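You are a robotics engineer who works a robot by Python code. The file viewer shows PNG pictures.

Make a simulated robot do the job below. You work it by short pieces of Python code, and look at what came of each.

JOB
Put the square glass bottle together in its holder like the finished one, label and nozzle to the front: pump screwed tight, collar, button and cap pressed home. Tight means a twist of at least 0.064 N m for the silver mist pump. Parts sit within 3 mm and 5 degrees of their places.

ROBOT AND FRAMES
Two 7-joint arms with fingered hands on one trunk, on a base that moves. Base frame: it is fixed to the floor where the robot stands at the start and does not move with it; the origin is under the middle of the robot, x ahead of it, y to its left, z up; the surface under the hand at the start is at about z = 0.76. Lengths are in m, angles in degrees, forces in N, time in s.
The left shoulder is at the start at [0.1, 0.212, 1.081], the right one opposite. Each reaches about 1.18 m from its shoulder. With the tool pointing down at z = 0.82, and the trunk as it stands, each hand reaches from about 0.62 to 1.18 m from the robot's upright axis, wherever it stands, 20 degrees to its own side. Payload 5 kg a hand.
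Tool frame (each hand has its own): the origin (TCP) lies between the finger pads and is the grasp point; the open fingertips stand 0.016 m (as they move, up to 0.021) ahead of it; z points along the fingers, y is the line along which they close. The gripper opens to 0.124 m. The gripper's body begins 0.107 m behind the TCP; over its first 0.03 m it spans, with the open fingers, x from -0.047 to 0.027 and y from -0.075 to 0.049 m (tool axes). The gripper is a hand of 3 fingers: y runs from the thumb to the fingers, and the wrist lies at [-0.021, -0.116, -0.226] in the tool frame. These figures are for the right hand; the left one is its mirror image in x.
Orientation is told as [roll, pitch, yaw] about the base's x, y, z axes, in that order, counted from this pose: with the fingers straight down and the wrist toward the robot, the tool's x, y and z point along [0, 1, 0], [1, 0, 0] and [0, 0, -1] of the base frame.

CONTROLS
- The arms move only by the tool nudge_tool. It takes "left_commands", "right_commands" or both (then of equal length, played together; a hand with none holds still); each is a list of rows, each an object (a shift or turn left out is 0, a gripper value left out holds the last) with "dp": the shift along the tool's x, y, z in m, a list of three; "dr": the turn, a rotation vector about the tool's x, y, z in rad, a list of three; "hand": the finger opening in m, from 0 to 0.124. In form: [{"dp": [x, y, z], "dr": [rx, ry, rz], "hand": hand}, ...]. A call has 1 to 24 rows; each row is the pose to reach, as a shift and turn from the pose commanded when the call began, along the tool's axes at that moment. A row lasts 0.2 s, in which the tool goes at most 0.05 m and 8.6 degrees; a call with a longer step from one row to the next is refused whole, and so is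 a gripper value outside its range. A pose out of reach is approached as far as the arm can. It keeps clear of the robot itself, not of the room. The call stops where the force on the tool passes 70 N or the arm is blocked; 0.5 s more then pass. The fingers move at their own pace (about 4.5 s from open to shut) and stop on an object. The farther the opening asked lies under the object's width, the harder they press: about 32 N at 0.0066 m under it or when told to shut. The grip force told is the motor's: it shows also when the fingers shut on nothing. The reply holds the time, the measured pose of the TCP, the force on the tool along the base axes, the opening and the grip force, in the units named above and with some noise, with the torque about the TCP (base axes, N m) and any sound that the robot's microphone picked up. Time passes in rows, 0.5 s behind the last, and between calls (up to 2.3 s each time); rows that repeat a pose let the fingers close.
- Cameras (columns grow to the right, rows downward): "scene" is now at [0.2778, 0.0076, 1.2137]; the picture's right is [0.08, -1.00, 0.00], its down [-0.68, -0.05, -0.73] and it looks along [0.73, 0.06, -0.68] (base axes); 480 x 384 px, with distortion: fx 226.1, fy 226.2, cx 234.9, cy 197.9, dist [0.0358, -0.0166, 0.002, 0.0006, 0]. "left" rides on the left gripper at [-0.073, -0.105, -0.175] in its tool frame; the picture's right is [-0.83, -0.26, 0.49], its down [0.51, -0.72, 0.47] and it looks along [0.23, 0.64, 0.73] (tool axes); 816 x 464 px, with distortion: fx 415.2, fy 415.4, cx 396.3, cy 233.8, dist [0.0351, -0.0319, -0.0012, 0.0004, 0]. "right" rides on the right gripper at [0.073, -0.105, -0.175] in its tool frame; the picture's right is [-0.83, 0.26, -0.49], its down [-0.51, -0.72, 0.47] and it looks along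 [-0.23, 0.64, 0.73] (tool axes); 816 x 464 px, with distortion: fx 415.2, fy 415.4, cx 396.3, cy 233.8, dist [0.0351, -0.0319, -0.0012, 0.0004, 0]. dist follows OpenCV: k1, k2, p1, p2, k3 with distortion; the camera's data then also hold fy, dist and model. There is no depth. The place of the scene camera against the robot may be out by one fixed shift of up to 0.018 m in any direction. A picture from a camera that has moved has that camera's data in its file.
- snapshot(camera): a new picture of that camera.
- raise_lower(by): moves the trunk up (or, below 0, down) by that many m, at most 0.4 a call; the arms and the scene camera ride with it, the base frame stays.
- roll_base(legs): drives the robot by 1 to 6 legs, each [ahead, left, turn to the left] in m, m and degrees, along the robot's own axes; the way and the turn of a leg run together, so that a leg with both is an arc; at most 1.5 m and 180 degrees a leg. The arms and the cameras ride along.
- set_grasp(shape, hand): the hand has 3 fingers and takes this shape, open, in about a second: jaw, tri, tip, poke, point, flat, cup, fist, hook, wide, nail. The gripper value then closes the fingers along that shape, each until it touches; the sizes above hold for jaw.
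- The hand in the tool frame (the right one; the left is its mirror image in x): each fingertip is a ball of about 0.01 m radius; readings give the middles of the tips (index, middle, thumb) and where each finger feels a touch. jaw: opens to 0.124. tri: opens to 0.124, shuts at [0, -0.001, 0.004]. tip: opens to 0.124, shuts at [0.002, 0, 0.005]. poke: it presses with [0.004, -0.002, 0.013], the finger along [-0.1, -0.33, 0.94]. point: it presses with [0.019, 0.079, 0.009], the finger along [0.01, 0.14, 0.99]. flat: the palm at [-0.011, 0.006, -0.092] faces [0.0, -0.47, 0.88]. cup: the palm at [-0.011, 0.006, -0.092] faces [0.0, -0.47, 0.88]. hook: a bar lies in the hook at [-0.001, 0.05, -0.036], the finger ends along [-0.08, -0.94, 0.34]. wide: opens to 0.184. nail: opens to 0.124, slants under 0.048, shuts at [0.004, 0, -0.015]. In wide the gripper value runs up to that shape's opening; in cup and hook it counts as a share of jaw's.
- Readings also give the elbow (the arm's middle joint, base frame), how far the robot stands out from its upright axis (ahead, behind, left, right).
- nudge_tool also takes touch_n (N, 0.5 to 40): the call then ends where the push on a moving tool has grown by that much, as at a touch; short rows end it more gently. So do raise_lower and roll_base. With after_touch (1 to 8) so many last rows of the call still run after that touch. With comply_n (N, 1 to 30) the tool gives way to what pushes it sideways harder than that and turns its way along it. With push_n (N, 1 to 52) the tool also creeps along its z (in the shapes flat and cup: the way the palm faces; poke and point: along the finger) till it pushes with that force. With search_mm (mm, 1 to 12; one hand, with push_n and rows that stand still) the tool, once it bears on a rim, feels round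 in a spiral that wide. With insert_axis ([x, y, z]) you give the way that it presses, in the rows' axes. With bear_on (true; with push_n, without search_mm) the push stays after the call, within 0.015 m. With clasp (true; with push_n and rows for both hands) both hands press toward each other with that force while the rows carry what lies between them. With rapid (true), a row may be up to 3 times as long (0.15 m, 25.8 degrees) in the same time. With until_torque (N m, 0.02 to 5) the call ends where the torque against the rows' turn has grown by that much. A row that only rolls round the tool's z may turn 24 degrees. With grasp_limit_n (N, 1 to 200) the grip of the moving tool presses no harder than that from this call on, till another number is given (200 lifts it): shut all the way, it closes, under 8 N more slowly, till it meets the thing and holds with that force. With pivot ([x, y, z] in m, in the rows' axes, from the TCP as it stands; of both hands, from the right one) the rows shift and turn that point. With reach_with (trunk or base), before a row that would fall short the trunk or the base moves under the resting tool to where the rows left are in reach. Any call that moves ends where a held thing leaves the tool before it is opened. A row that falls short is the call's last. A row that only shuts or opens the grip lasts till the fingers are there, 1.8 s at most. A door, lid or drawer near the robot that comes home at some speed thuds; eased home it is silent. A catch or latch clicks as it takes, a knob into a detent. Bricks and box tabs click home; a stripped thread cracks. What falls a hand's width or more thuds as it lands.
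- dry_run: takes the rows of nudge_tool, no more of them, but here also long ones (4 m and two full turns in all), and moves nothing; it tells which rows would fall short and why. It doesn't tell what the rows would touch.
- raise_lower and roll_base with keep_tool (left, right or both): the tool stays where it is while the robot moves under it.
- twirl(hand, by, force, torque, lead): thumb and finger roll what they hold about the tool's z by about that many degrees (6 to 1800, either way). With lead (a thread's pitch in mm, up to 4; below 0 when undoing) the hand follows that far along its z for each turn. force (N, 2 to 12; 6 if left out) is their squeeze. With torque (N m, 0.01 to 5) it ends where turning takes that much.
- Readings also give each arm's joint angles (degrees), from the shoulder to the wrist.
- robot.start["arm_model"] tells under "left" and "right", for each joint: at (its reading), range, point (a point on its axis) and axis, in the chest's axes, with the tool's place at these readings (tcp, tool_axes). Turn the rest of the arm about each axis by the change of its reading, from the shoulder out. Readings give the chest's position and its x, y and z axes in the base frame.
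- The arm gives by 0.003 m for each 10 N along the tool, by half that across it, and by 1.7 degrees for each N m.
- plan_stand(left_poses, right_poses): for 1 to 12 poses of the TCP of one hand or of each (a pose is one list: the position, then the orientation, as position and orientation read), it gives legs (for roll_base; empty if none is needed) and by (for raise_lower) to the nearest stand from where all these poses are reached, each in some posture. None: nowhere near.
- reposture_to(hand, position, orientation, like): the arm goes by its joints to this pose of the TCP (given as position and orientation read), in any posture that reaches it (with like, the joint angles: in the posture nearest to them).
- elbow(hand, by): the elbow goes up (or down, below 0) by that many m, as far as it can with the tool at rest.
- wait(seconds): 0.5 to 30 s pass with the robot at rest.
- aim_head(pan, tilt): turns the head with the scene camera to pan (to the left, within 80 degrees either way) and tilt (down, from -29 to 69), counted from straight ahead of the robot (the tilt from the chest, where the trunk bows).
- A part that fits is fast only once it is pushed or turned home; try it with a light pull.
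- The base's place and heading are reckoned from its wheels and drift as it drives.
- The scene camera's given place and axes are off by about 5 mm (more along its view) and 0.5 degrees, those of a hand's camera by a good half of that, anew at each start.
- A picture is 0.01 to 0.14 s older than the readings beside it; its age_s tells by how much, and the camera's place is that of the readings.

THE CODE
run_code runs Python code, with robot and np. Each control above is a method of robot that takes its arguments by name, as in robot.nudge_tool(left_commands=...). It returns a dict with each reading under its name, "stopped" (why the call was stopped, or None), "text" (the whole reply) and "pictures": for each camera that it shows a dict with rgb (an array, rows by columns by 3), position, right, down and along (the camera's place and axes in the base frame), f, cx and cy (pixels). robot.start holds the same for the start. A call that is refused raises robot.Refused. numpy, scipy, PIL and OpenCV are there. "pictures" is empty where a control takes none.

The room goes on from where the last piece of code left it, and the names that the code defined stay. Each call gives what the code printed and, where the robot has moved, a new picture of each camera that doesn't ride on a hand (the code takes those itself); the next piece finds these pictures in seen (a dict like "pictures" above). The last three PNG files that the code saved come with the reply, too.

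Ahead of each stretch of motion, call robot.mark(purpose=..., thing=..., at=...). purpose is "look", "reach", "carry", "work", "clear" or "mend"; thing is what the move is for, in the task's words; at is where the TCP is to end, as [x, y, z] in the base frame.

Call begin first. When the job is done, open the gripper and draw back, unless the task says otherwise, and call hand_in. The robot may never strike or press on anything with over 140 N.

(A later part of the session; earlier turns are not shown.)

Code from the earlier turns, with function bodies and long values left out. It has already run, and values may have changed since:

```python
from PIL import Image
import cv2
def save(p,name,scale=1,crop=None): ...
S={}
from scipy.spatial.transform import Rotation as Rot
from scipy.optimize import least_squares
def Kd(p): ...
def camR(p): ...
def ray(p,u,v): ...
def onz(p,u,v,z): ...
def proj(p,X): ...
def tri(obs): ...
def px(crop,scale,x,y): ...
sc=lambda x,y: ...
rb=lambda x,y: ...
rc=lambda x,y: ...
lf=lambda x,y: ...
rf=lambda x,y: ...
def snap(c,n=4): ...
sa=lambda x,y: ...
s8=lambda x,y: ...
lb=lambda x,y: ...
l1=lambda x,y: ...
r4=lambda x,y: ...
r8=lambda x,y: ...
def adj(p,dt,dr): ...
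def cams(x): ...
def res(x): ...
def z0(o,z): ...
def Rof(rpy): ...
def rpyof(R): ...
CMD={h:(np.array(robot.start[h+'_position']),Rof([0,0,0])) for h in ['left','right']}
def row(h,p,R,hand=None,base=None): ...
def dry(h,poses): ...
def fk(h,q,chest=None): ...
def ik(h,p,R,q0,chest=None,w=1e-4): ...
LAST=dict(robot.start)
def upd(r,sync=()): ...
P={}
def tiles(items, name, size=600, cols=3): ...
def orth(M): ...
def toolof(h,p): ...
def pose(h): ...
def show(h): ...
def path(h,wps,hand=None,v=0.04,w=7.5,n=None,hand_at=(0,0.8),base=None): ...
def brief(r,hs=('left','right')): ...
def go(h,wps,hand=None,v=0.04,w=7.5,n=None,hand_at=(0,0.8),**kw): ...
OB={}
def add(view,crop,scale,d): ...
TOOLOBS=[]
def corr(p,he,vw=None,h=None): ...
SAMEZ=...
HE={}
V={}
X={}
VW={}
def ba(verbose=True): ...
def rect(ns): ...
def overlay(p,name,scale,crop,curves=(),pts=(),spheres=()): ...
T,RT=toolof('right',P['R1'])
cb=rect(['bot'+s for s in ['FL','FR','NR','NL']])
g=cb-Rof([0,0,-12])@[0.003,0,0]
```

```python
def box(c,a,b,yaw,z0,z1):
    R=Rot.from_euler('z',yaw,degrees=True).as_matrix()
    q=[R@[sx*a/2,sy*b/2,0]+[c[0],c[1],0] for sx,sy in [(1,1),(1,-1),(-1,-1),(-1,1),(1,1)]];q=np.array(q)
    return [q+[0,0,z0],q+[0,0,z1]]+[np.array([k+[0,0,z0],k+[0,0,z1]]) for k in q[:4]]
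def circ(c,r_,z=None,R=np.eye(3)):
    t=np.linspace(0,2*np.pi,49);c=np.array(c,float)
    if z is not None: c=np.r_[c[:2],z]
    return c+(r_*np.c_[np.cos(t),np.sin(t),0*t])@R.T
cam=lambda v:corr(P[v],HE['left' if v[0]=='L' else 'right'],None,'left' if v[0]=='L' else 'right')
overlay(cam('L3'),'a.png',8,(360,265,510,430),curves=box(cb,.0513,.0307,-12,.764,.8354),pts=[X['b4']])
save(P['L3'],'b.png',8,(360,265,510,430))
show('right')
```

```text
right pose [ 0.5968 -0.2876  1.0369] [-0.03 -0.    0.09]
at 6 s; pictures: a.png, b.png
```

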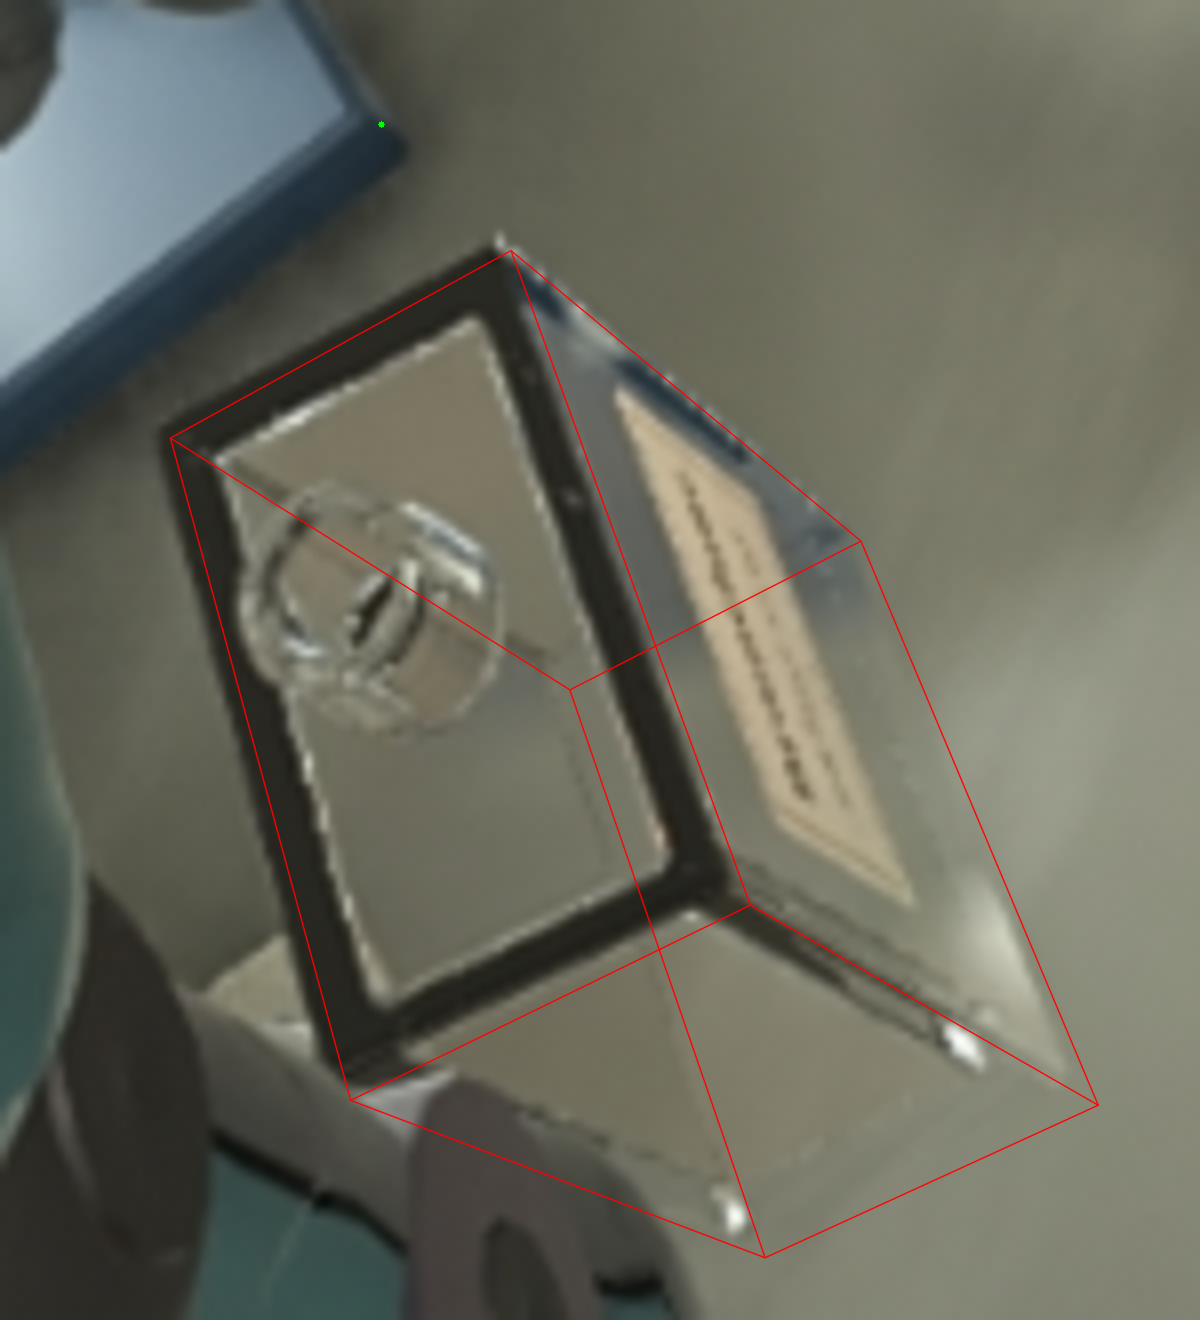

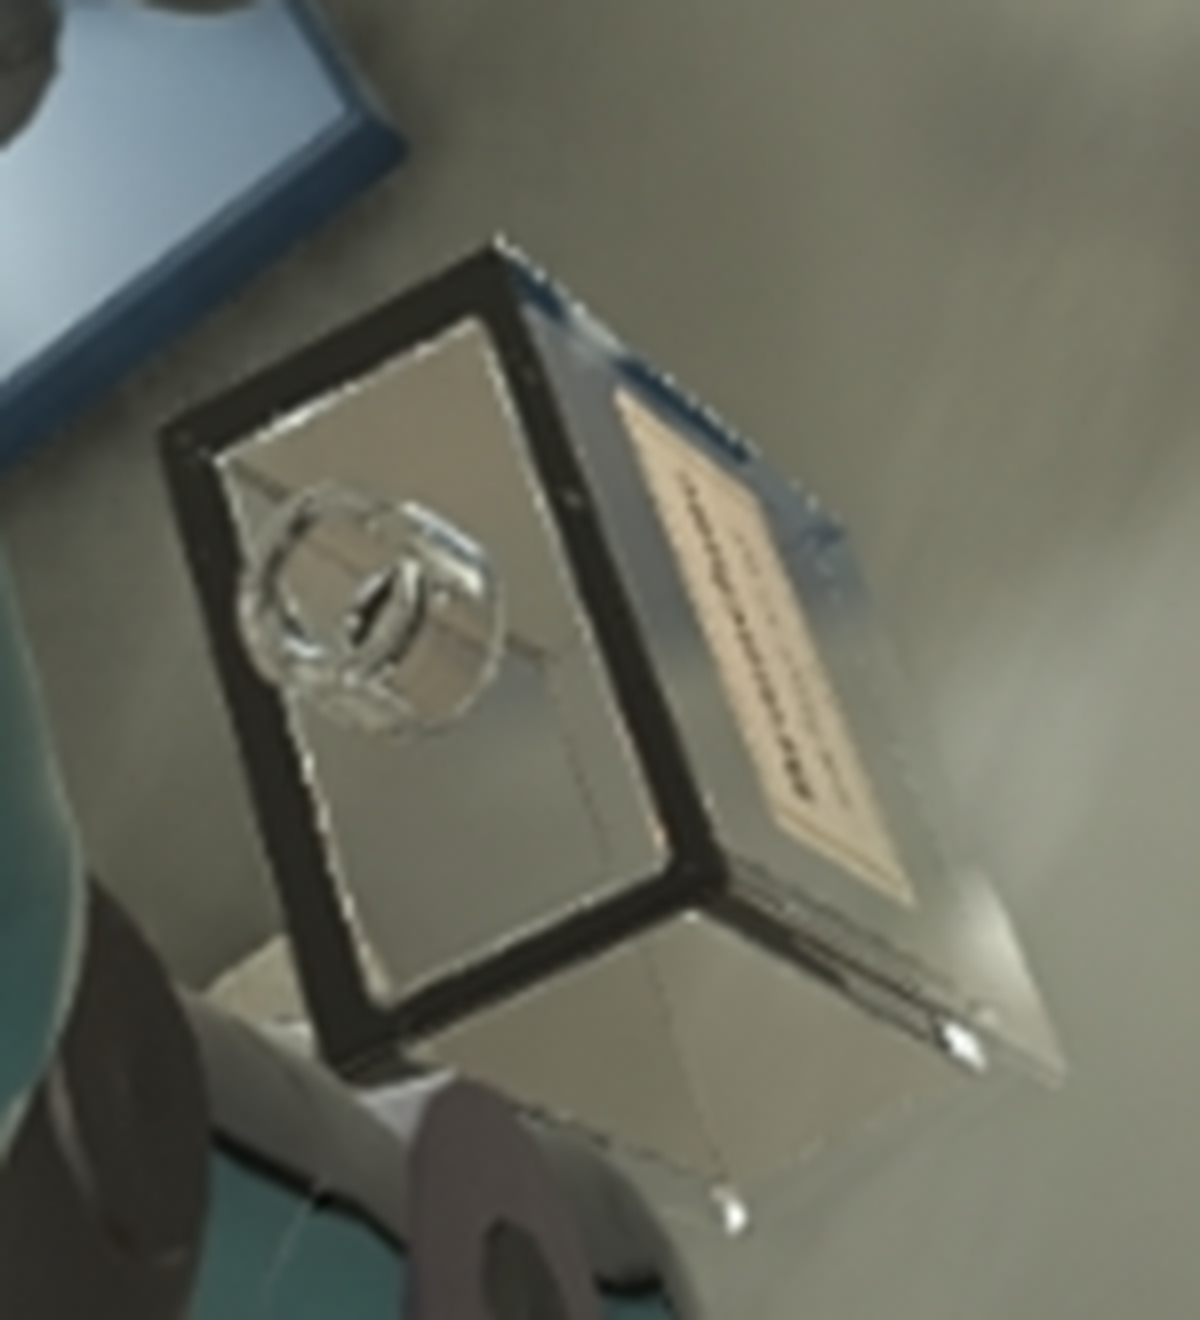

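```python
add('L3',(360,265),8,dict(botFL=(155,432),botFR=(500,236),botNR=(732,888),botNL=(330,1072),b4=(366,110)))
import inspect
def truepose(v):
    h='left' if v[0]=='L' else 'right';T,RT=toolof(h,P[v]);w=VW[v]
    return T+w[:3],Rot.from_rotvec(w[3:]).as_matrix()@RT
ba(False); cb=rect(['bot'+s for s in ['FL','FR','NR','NL']])
CMD['left']=truepose('L3'); print(CMD['left'][0],rpyof(CMD['left'][1]))
def go(h,wps,hand=None,v=0.04,w=7.5,n=None,hand_at=(0,0.8),extra=(),**kw):
    rows=path(h,wps,hand,v,w,n,hand_at,base=CMD[h])
    for e in extra: rows.append(dict(rows[-1],**({'hand':e} if e is not None else {})))
    d=robot.dry_run(**{h+'_commands':rows})
    if 'every row is in reach' not in d['text']: print(d['text']); raise RuntimeError('short')
    r=robot.nudge_tool(**{h+'_commands':rows},**kw); upd(r); brief(r,[h]); show(h)
    if r['stopped']: 
        print('STOPPED',r['stopped']); p,R=pose(h); CMD[h]=((p+np.array(r[h+'_position']))/2,R)
    else: CMD[h]=(np.array(wps[-1][:3],float),Rof(wps[-1][3:]))
    return r
g=cb-Rof([0,0,-12])@[0.0028,-0.0005,0]; print(g)
r=go('left',[[g[0],g[1],0.817,0,0,-12]],n=4,touch_n=6)
if not r['stopped']:
    r=robot.nudge_tool(left_commands=[{'hand':0.035},{'hand':0.035}],grasp_limit_n=16); upd(r); brief(r,['left'])
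P['L4']=snap('left',4); save(P['L4'],'l.png',2)
```

```text
cost 53.29156697447128 HE mm/mrad [-2.6  0.9 -0.2 -0.2  0.2 -6.6 -1.1  1.7 -0.1  3.2  1.8 -1.5 -1.1 -0.6  0.4] sd [0.9 1.1 1.2 2.2 2.1 1.7 1.  1.2 1.1 2.2 2.5 2.1]
L0 [-0.1 -0.2  0.3 -0.5  0.   0.1] rms 0.13
L1 [ 0.5  0.2 -0.3  1.2 -0.6 -0.3] rms 0.2
L2 [ 0.2  0.3  0.2 -0.5  0.3  0.6] rms 0.21
L3 [-0.6 -0.1 -0.1 -0.1  0.4  0. ] rms 0.44
R0 [ 0.1  0.2 -0.3  0.1 -0.1 -0.4] rms 0.22
R1 [-0.  -0.4  0.3 -0.1 -0.   0.5] rms 0.26
c [ 0.6875 -0.1854  0.8355] len x 0.05113177812957654 yaw -11.838669805640258 len y 0.030823318175710025 yaw -11.906937337595169
[ 0.6876 -0.1883  0.8665] [ -0.0507  -0.0308 -11.8503]
[ 0.6874 -0.1883  0.8355]
t: 8.3
left_position: [0.6865, -0.1869, 0.8169]
left_orientation: [-0.2, 0.0, -11.8]
left_force: [0.3, 0.2, -0.5]
left_moment: [0.03, -0.02, -0.03]
left_width: 0.0786
left_grip_force: 0.0
left_shape: jaw
left_fingertips: [[-0.0085, 0.0483, 0.0043], [0.0148, 0.0488, 0.0051], [0.0, -0.0501, 0.0042]]
left_joint angles: [107.9, 9.9, -71.0, 89.5, 38.9, -85.8, 59.0]
left_elbow: [0.4276, 0.2631, 0.944]
left joints allow a turn about the tool's z of: [150.0, -70.0]
left pose [ 0.6867 -0.1884  0.8164] [ -0.18  -0.15 -11.91]
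t: 9.8
left_position: [0.6865, -0.1869, 0.817]
left_orientation: [-0.2, -0.1, -11.8]
left_force: [0.2, -0.2, -1.0]
left_mean force: [0.06, 0.13, -0.09]
left_moment: [0.02, 0.02, -0.01]
left_width: 0.0474
left_grip_force: 16.0
left_shape: jaw
left_fingertips: [[-0.0092, 0.0311, 0.004], [0.0161, 0.032, 0.0049], [0.0006, -0.0349, 0.0024]]
left_touch: [[-0.0084, 0.0246, 0.0041], [0.0157, 0.0247, 0.0053], [-0.0001, -0.0268, 0.003]]
left_joint angles: [107.9, 9.9, -71.0, 89.5, 38.8, -85.8, 59.0]
left_elbow: [0.4276, 0.2631, 0.944]
left joints allow a turn about the tool's z of: [150.0, -70.0]
at 10 s; pictures: scene, l.png
```

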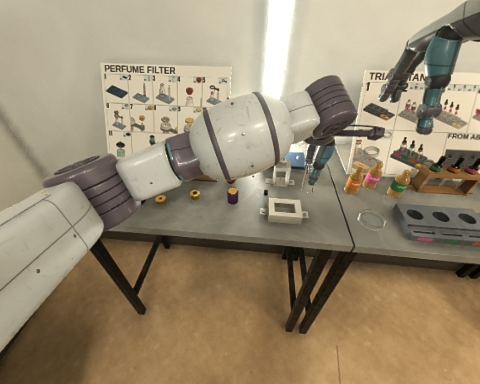

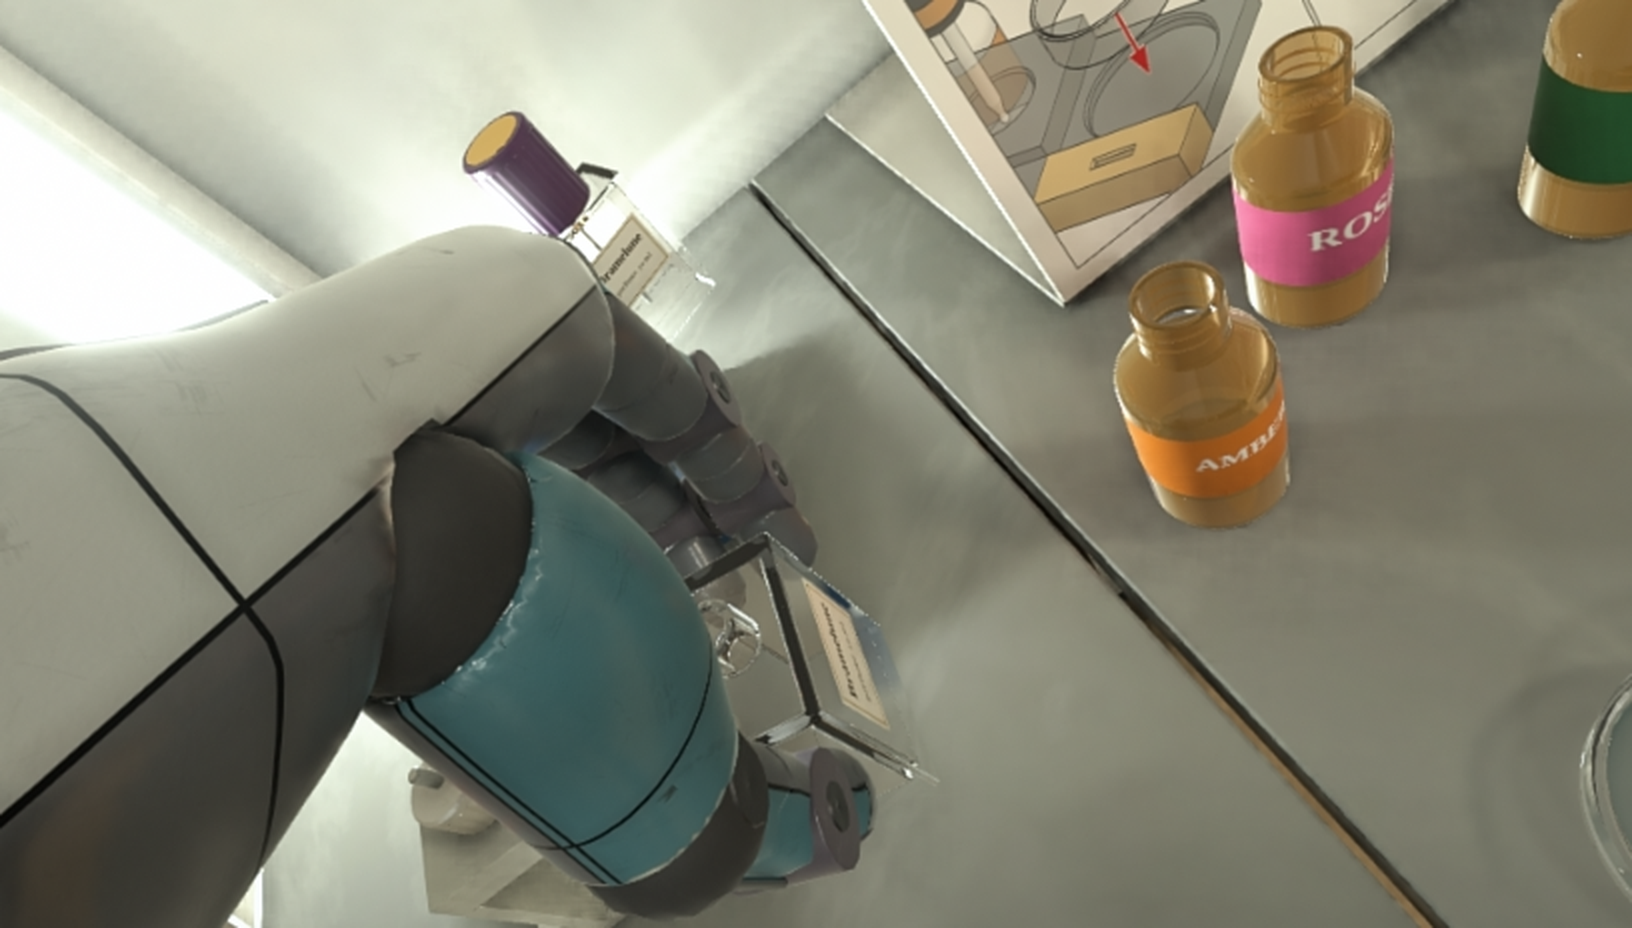

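```python
ch=(rect(['p'+s for s in ['FL','FR','NR','NL']])+rect(['h'+s for s in ['FL','FR','NR','NL']]))/2
t=ch-Rof([0,0,-91.9])@[0.0028,-0.001,0]; print(t)
robot.mark(purpose='carry',thing='square glass bottle',at=[float(t[0]),float(t[1]),0.822])
r=go('left',[[0.683,-0.188,0.843,0,0,-12],[0.615,-0.168,0.866,0,0,-45],[t[0],t[1],0.853,0,0,-91.9]],v=0.025,w=7)
P['L5']=snap('left',4); save(P['L5'],'l.png',2)
P['R5']=snap('right',4); save(P['R5'],'r.png',2)
```

```text
c [ 0.5657 -0.104   0.7892] len x 0.03730983326356966 yaw -2.000551480424005 len y 0.057121840222845735 yaw -1.6886427812726972
c [ 0.566  -0.1041  0.7892] len x 0.06414150022621481 yaw -1.5863466168775633 len y 0.083622462158684 yaw -1.7268788765053154
[ 0.563  -0.1049  0.7892]
t: 13.6
left_position: [0.5603, -0.1043, 0.8547]
left_orientation: [0.2, 0.0, -92.0]
left_force: [1.4, 0.2, -1.7]
left_moment: [-0.01, -0.01, -0.01]
left_width: 0.0468
left_grip_force: 15.6
left_shape: jaw
left_fingertips: [[-0.009, 0.0308, 0.005], [0.0161, 0.032, 0.0049], [-0.0003, -0.0354, 0.0036]]
left_touch: [[-0.0096, 0.0239, 0.0052], [0.016, 0.0249, 0.0055], [-0.0001, -0.0282, 0.0026]]
left_joint angles: [105.7, 24.7, -63.0, 99.7, 88.4, -76.0, -23.9]
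left_elbow: [0.3925, 0.3806, 0.9364]
left joints allow a turn about the tool's z of: [150.0, -180.0]
left pose [ 0.5619 -0.1045  0.8534] [  0.11  -0.   -92.08]
at 14 s; pictures: scene, l.png, r.png
```

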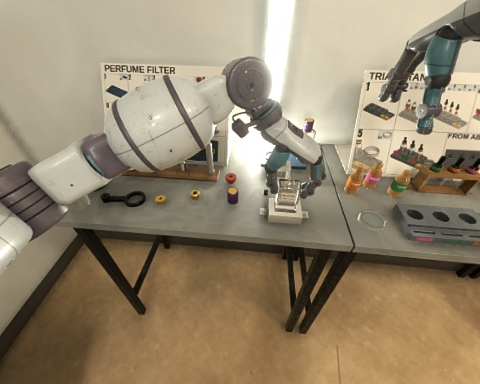

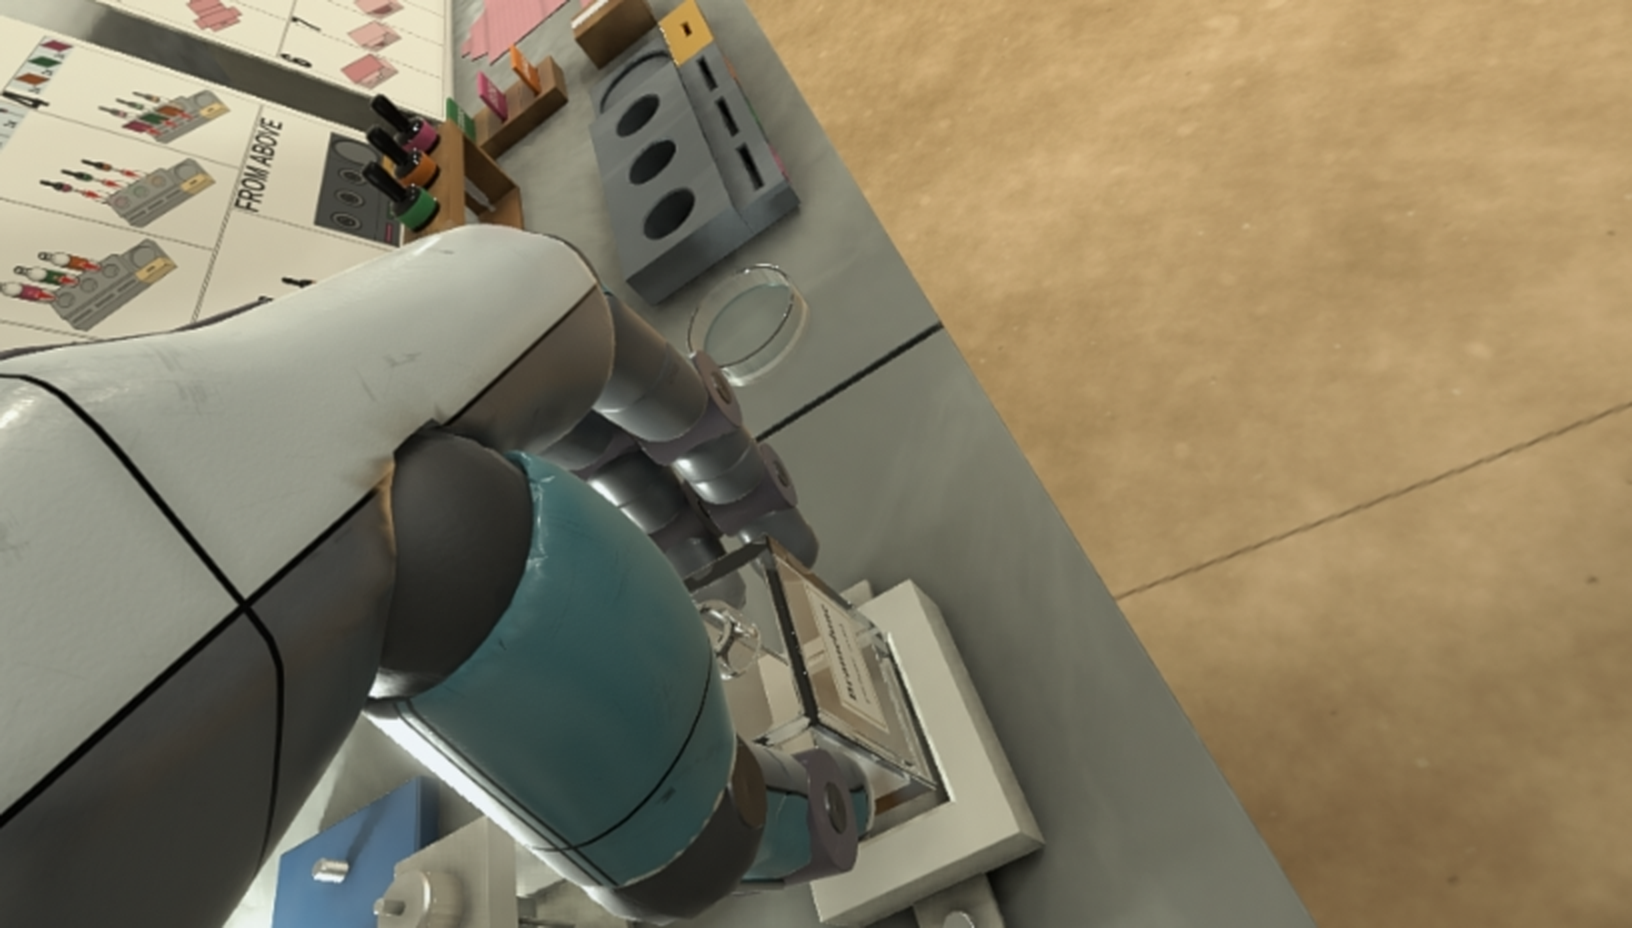

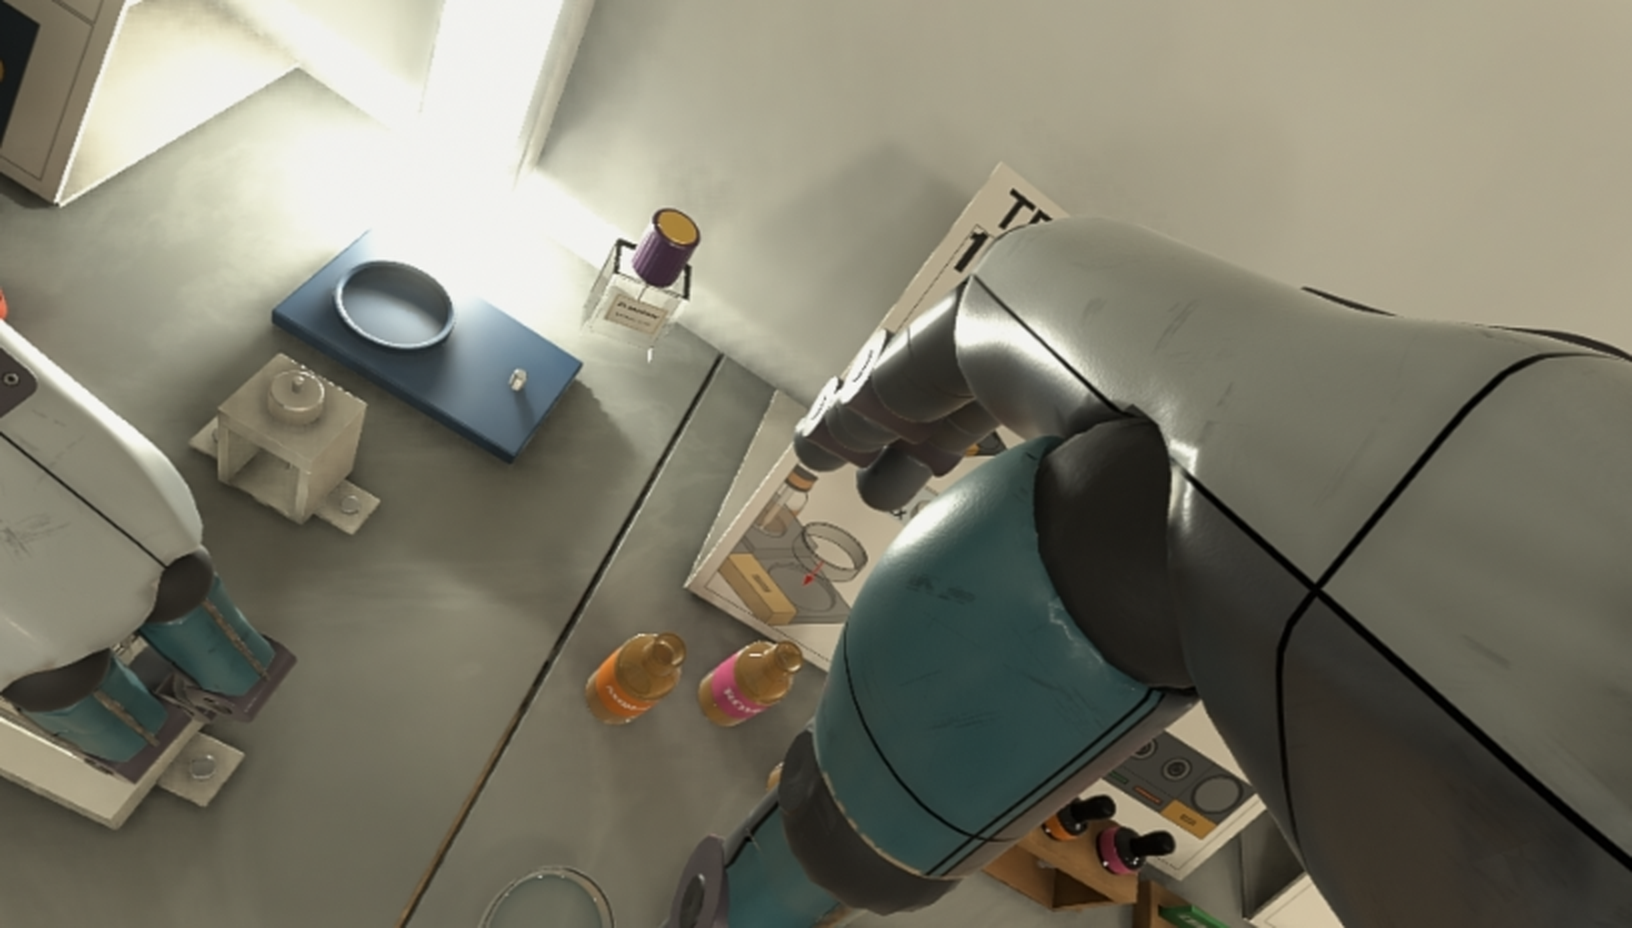

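```python
save(P['L5'],'a.png',7,(330,255,535,464))
save(P['L5'],'b.png',8,(130,380,270,464))
save(P['L4'],'c.png',5,(190,255,490,464))
```

```text
at 14 s; pictures: a.png, b.png, c.png
```

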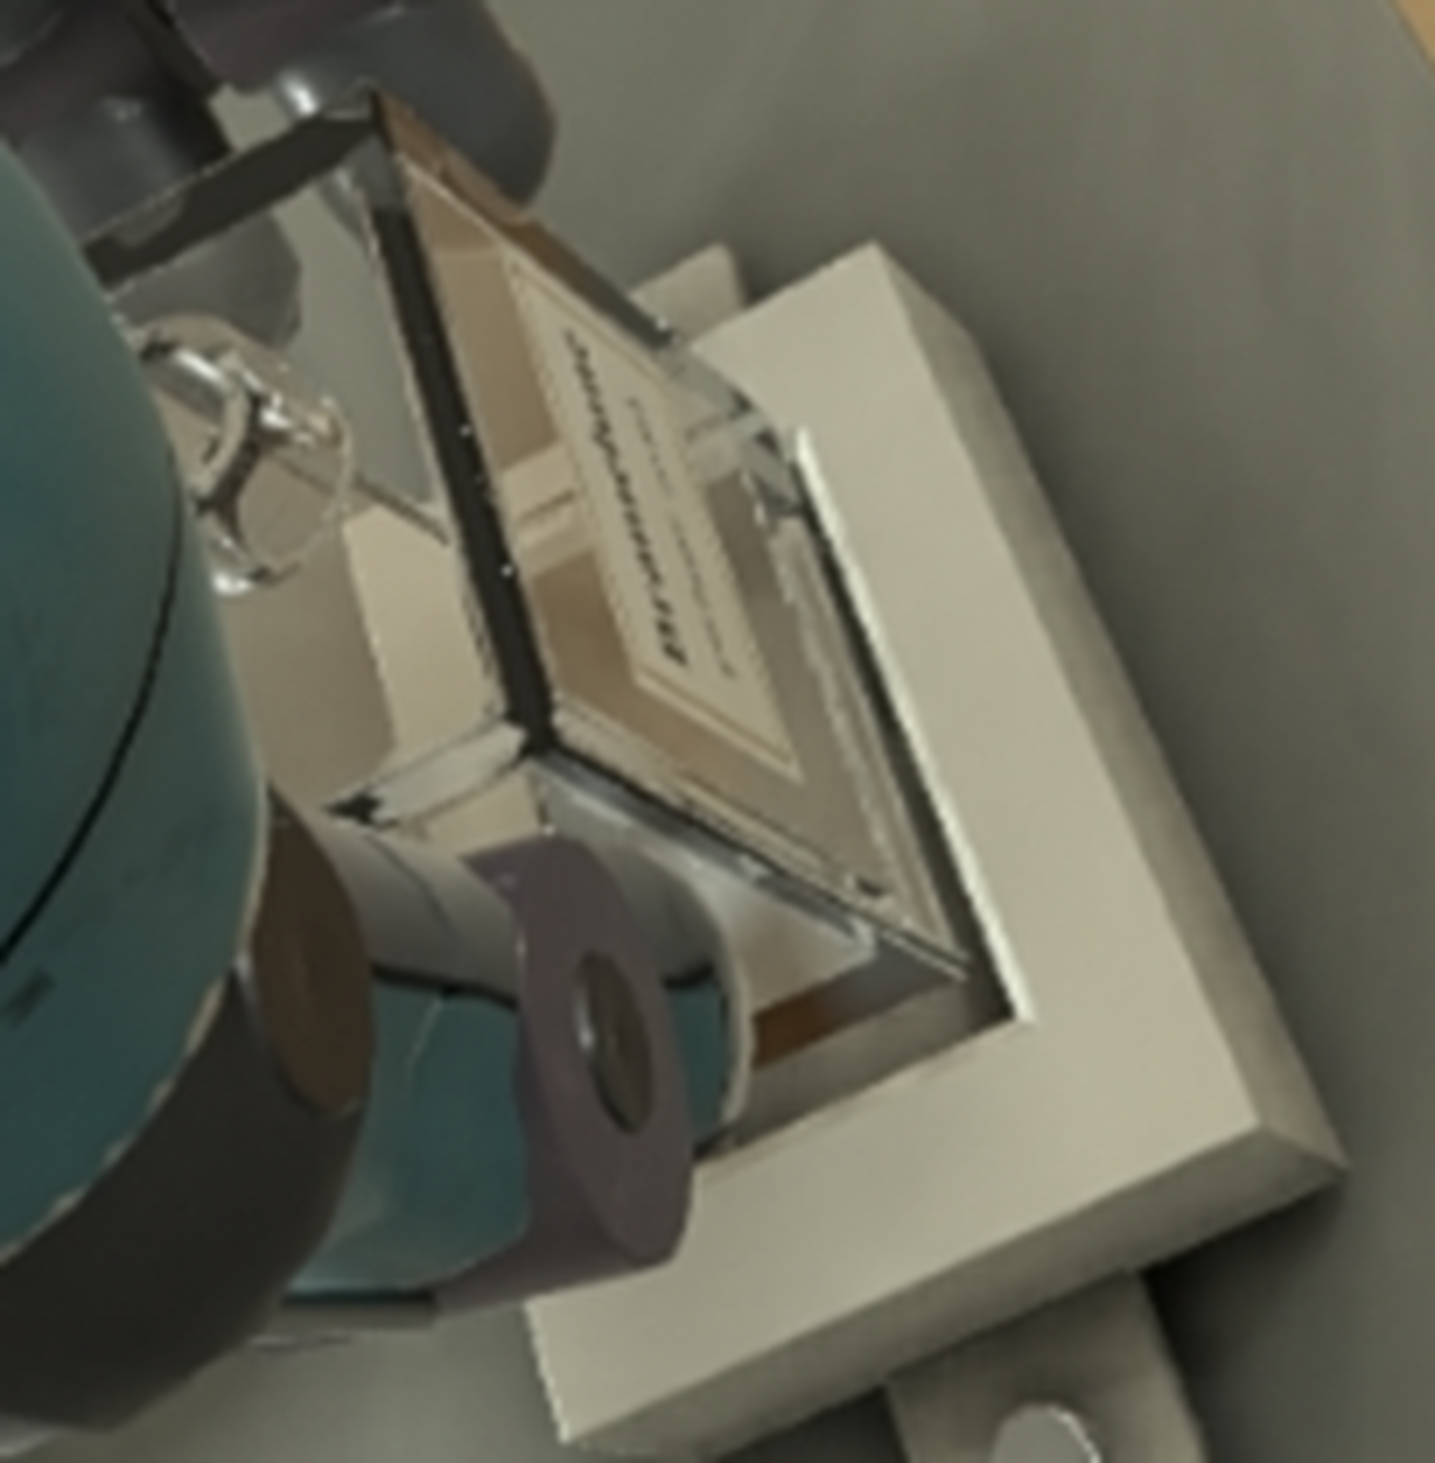

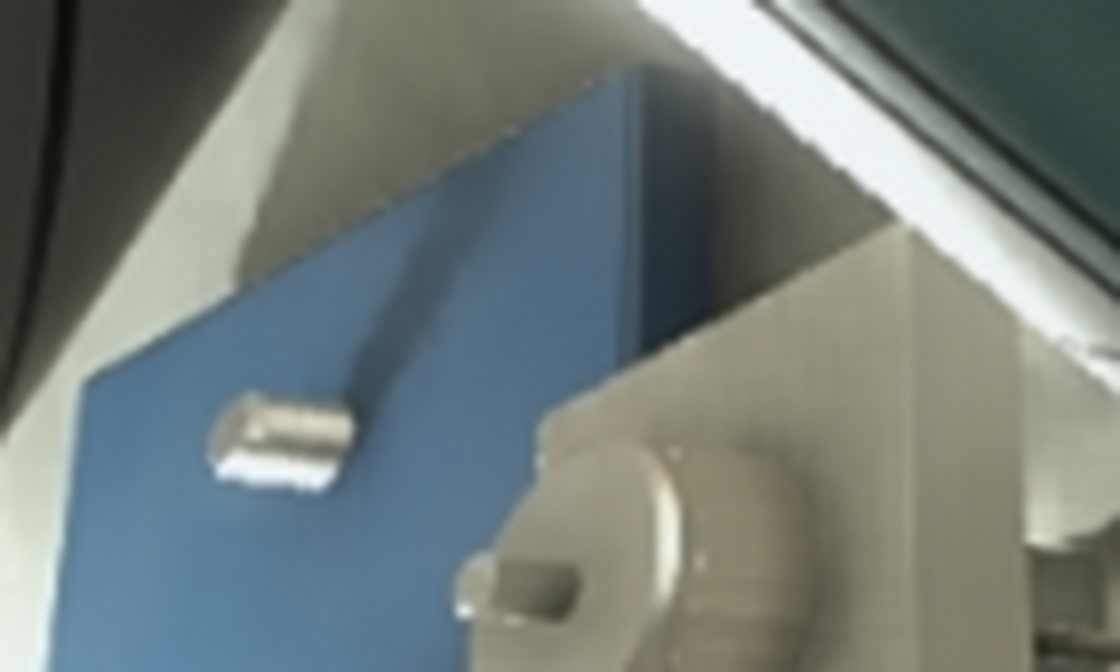

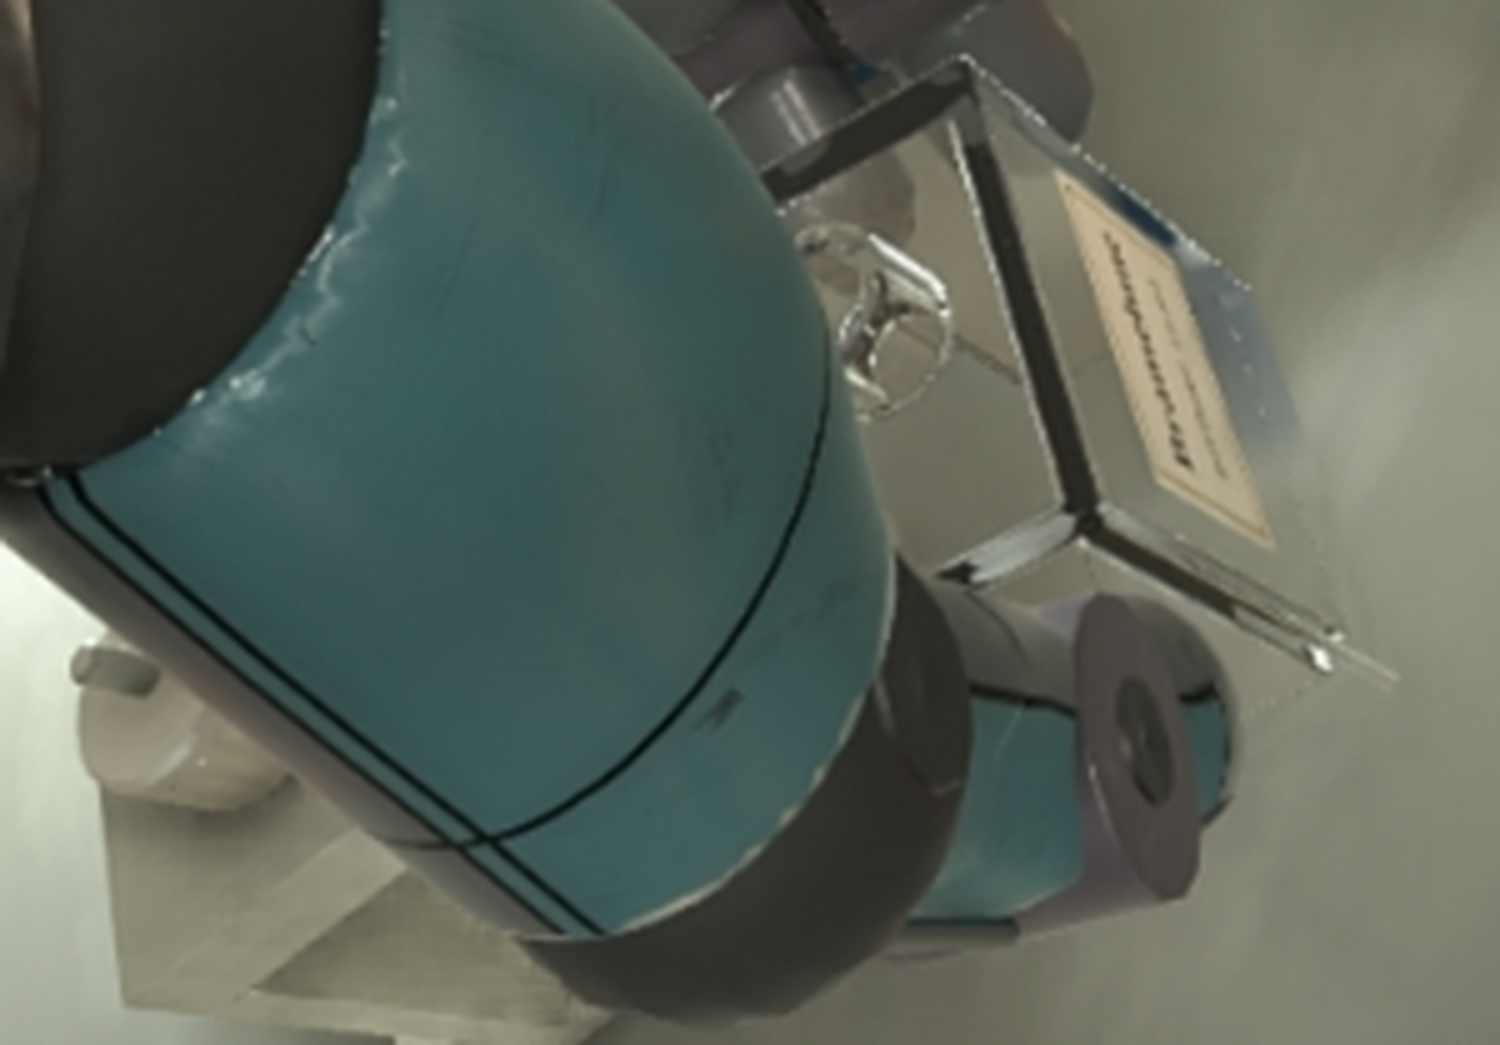

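```python
add('L5',(330,255),7,dict(hNR=(873,238),hNL=(1260,1118),hFL=(561,1443),pNL=(1036,1021),pNR=(803,426),ht2=(722,242),hscrL=(1045,1458)))
add('L5',(130,380),8,dict(b3=(80,382),b4=(636,62),stFR=(538,419),stNR=(911,216),stem=(475,586),pump=(562,590)))
add('L4',(190,255),5,dict(stem=(82,666),stNL=(123,1005)))
add('L4',(0,0),2,dict(fincap=(492,141),pc=(1065,306),pb=(826,117),seam=(751,182)))
add('L3',(0,0),2,dict(pc=(1095,389),pb=(865,190),seam=(797,251)))
add('L2',(0,0),2,dict(pc=(1346,143),pb=(1116,20),seam=(1054,72)))
add('R1',(0,0),2,dict(pc=(684,590),pb=(777,391),seam=(722,355)))
ba(['stem','pump','button','cap','tab1'])
ch=(rect(['p'+s for s in ['FL','FR','NR','NL']])+rect(['h'+s for s in ['FL','FR','NR','NL']]))/2
cb=rect(['bot'+s for s in ['FL','FR','NR','NL']])
# bottle height from L3
for z in [.764,.766,.768]: print(z,(proj(V['L3'],np.r_[X['botNR'][:2],z])[0]-[360,265]+.5)*8,(proj(V['L3'],np.r_[X['botFR'][:2],z])[0]-[360,265]+.5)*8)
def fitbox(p,obs,c0,yaw0,H,zs=0.0007):
    L={'tFR':(.0256,-.0154,0),'tNR':(-.0256,-.0154,0),'bFR':(.0256,-.0154,-H),'bNR':(-.0256,-.0154,-H),'tFL':(.0256,.0154,0),'tNL':(-.0256,.0154,0)}
    def f(x):
        R=Rot.from_euler('xyz',x[3:],degrees=True).as_matrix()
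        return np.r_[np.concatenate([(proj(p,x[:3]+R@L[k])[0]-w)/.4 for k,w in obs.items()]),(x[2]-c0[2])/zs,x[3:5]/2,(x[5]-yaw0)/2]
    s=least_squares(f,np.r_[c0,0,0,yaw0],x_scale=[.001]*3+[1]*3);x=s.x;R=Rot.from_euler('xyz',x[3:],degrees=True).as_matrix()
    print('top',x[:3],'rpy',x[3:],'bottom',x[:3]+R@[0,0,-H],s.cost);return x
o4={k:px((190,255),5,*w) for k,w in dict(tFR=(965,53),tNR=(1093,525),bNR=(1402,680),bFR=(1252,287)).items()}
o5={k:px((330,255),7,*w) for k,w in dict(tFR=(372,88),tNR=(548,745),bNR=(975,978),bFR=(770,412)).items()}
for H in [.069,.070,.071]:
    fitbox(V['L4'],o4,cb,-12,H); fitbox(V['L5'],o5,np.r_[ch[:2],cb[2]+.0355],-92,H)
print(truepose('L4')[0],truepose('L5')[0],rpyof(truepose('L5')[1]))
```

```text
cost 94.83859165472592 HE mm/mrad [-1.8  4.2  1.8 -0.8  1.4 -6.  -1.7  4.4  2.   3.4  1.5 -1.  -0.5 -0.1  0.1] sd [0.5 0.7 1.  1.7 1.5 1.5 0.9 1.  1.  2.  2.1 1.9]
L0 [-0.1 -0.1  0.2 -0.4 -0.   0.4] rms 0.12
L1 [ 0.6  0.5 -0.3  1.4 -0.7  0.2] rms 0.22
L2 [ 0.1  0.2 -0.2 -0.9  0.   1.3] rms 0.27
L3 [-1.1 -0.7  0.2 -0.7  0.6 -1.4] rms 0.38
L4 [ 0.3  0.4 -0.1  0.6 -0.   0.8] rms 0.32
L5 [-0.5 -0.4  0.3  0.3  0.  -0.8] rms 0.25
R0 [ 0.1  0.1 -0.1 -0.1 -0.1 -0.6] rms 0.24
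R1 [ 0.3 -0.1 -0.   0.  -0.1  0.8] rms 0.34
stem [ 0.704  -0.1028  0.8503] [0.7 0.5 1.1] 0.7
tab1 [ 0.7149 -0.1472  0.7634] [0.7 0.6 1.3] 0.2
pump [ 0.7044 -0.103   0.8422] [0.7 0.5 1.2] 0.4
button [ 0.6445 -0.0577  0.7738] [0.6 0.5 1.3] 0.2
cap [0.6104 0.0366 0.7989] [0.7 0.6 1.4] 0.1
pc [ 0.7575 -0.3192  0.7638] [1.2 0.8 1.7] 1.1
c [ 0.569  -0.1038  0.7858] len x 0.03719415405388509 yaw -1.8361297458138965 len y 0.05706671518452995 yaw -1.8551394946181203
c [ 0.5692 -0.1039  0.7858] len x 0.0643030265342097 yaw -1.6235225140146923 len y 0.08396843583403915 yaw -1.7902073208164009
c [ 0.6911 -0.1855  0.8322] len x 0.05137635354280408 yaw -11.90521817265228 len y 0.030956635401192065 yaw -11.932781780387954
0.764 [1061.1729 1081.0543] [834.7855 515.7514]
0.766 [1053.1329 1076.3956] [826.554  508.8718]
0.768 [1045.0044 1071.6856] [818.2423 501.9251]
top [ 0.686  -0.1841  0.8317] rpy [ -1.0723   0.1283 -12.8539] bottom [ 0.6856 -0.1854  0.7628] 6.327083024406494
top [ 0.5656 -0.1032  0.8683] rpy [ -0.3448   0.7757 -93.3882] bottom [ 0.5653 -0.1022  0.7993] 2.4261512275384236
top [ 0.6862 -0.1841  0.8317] rpy [ -0.8516  -0.1724 -12.9518] bottom [ 0.6861 -0.1852  0.7617] 5.7607546020348765
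top [ 0.5657 -0.1033  0.8682] rpy [ -0.1273   0.4779 -93.4862] bottom [ 0.5656 -0.1027  0.7982] 3.1118494027631862
top [ 0.6863 -0.1841  0.8316] rpy [ -0.6358  -0.4652 -13.0476] bottom [ 0.6867 -0.185   0.7606] 5.541320362581401
top [ 0.5657 -0.1034  0.8681] rpy [  0.0855   0.1878 -93.5822] bottom [ 0.5659 -0.1032  0.7971] 4.165474527248723
[ 0.687  -0.188   0.8164] [ 0.5614 -0.1049  0.8537] [  0.104    0.0129 -92.1237]
at 14 s; pictures: none, as the robot has not moved
```

```python
CMD['left']=truepose('L5')
r=go('left',[[0.5649,-0.106,0.846,0,0,-90.9],[0.5649,-0.106,0.812,0,0,-90.9]],n=10,touch_n=5)
P['L6']=snap('left',4); save(P['L6'],'a.png',7,(330,240,535,450))
```

```text
t: 15.3
left_position: [0.5658, -0.1057, 0.8393]
left_orientation: [0.0, -0.1, -91.0]
left_force: [0.1, 0.0, -1.0]
left_moment: [0.02, 0.02, 0.01]
left_width: 0.0468
left_grip_force: 15.7
left_shape: jaw
left_fingertips: [[-0.009, 0.0308, 0.005], [0.0161, 0.032, 0.0049], [-0.0003, -0.0354, 0.0036]]
left_touch: [[-0.0093, 0.0246, 0.0054], [0.0158, 0.0237, 0.0047], [-0.0003, -0.0274, 0.003]]
left_joint angles: [104.7, 24.6, -63.4, 99.1, 87.1, -75.2, -23.7]
left_elbow: [0.391, 0.381, 0.9313]
left joints allow a turn about the tool's z of: [150.0, -180.0]
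stopped in row 6 (left hand): the force on the tool changed by as much as was asked; the commanded pose now lies on the row's line, as far along as the tool got
left pose [ 0.566  -0.1072  0.8392] [  0.08  -0.03 -90.96]
STOPPED stopped in row 6 (left hand): the force on the tool changed by as much as was asked; the commanded pose now lies on the row's line, as far along as the tool got
at 15 s; pictures: scene, a.png
```

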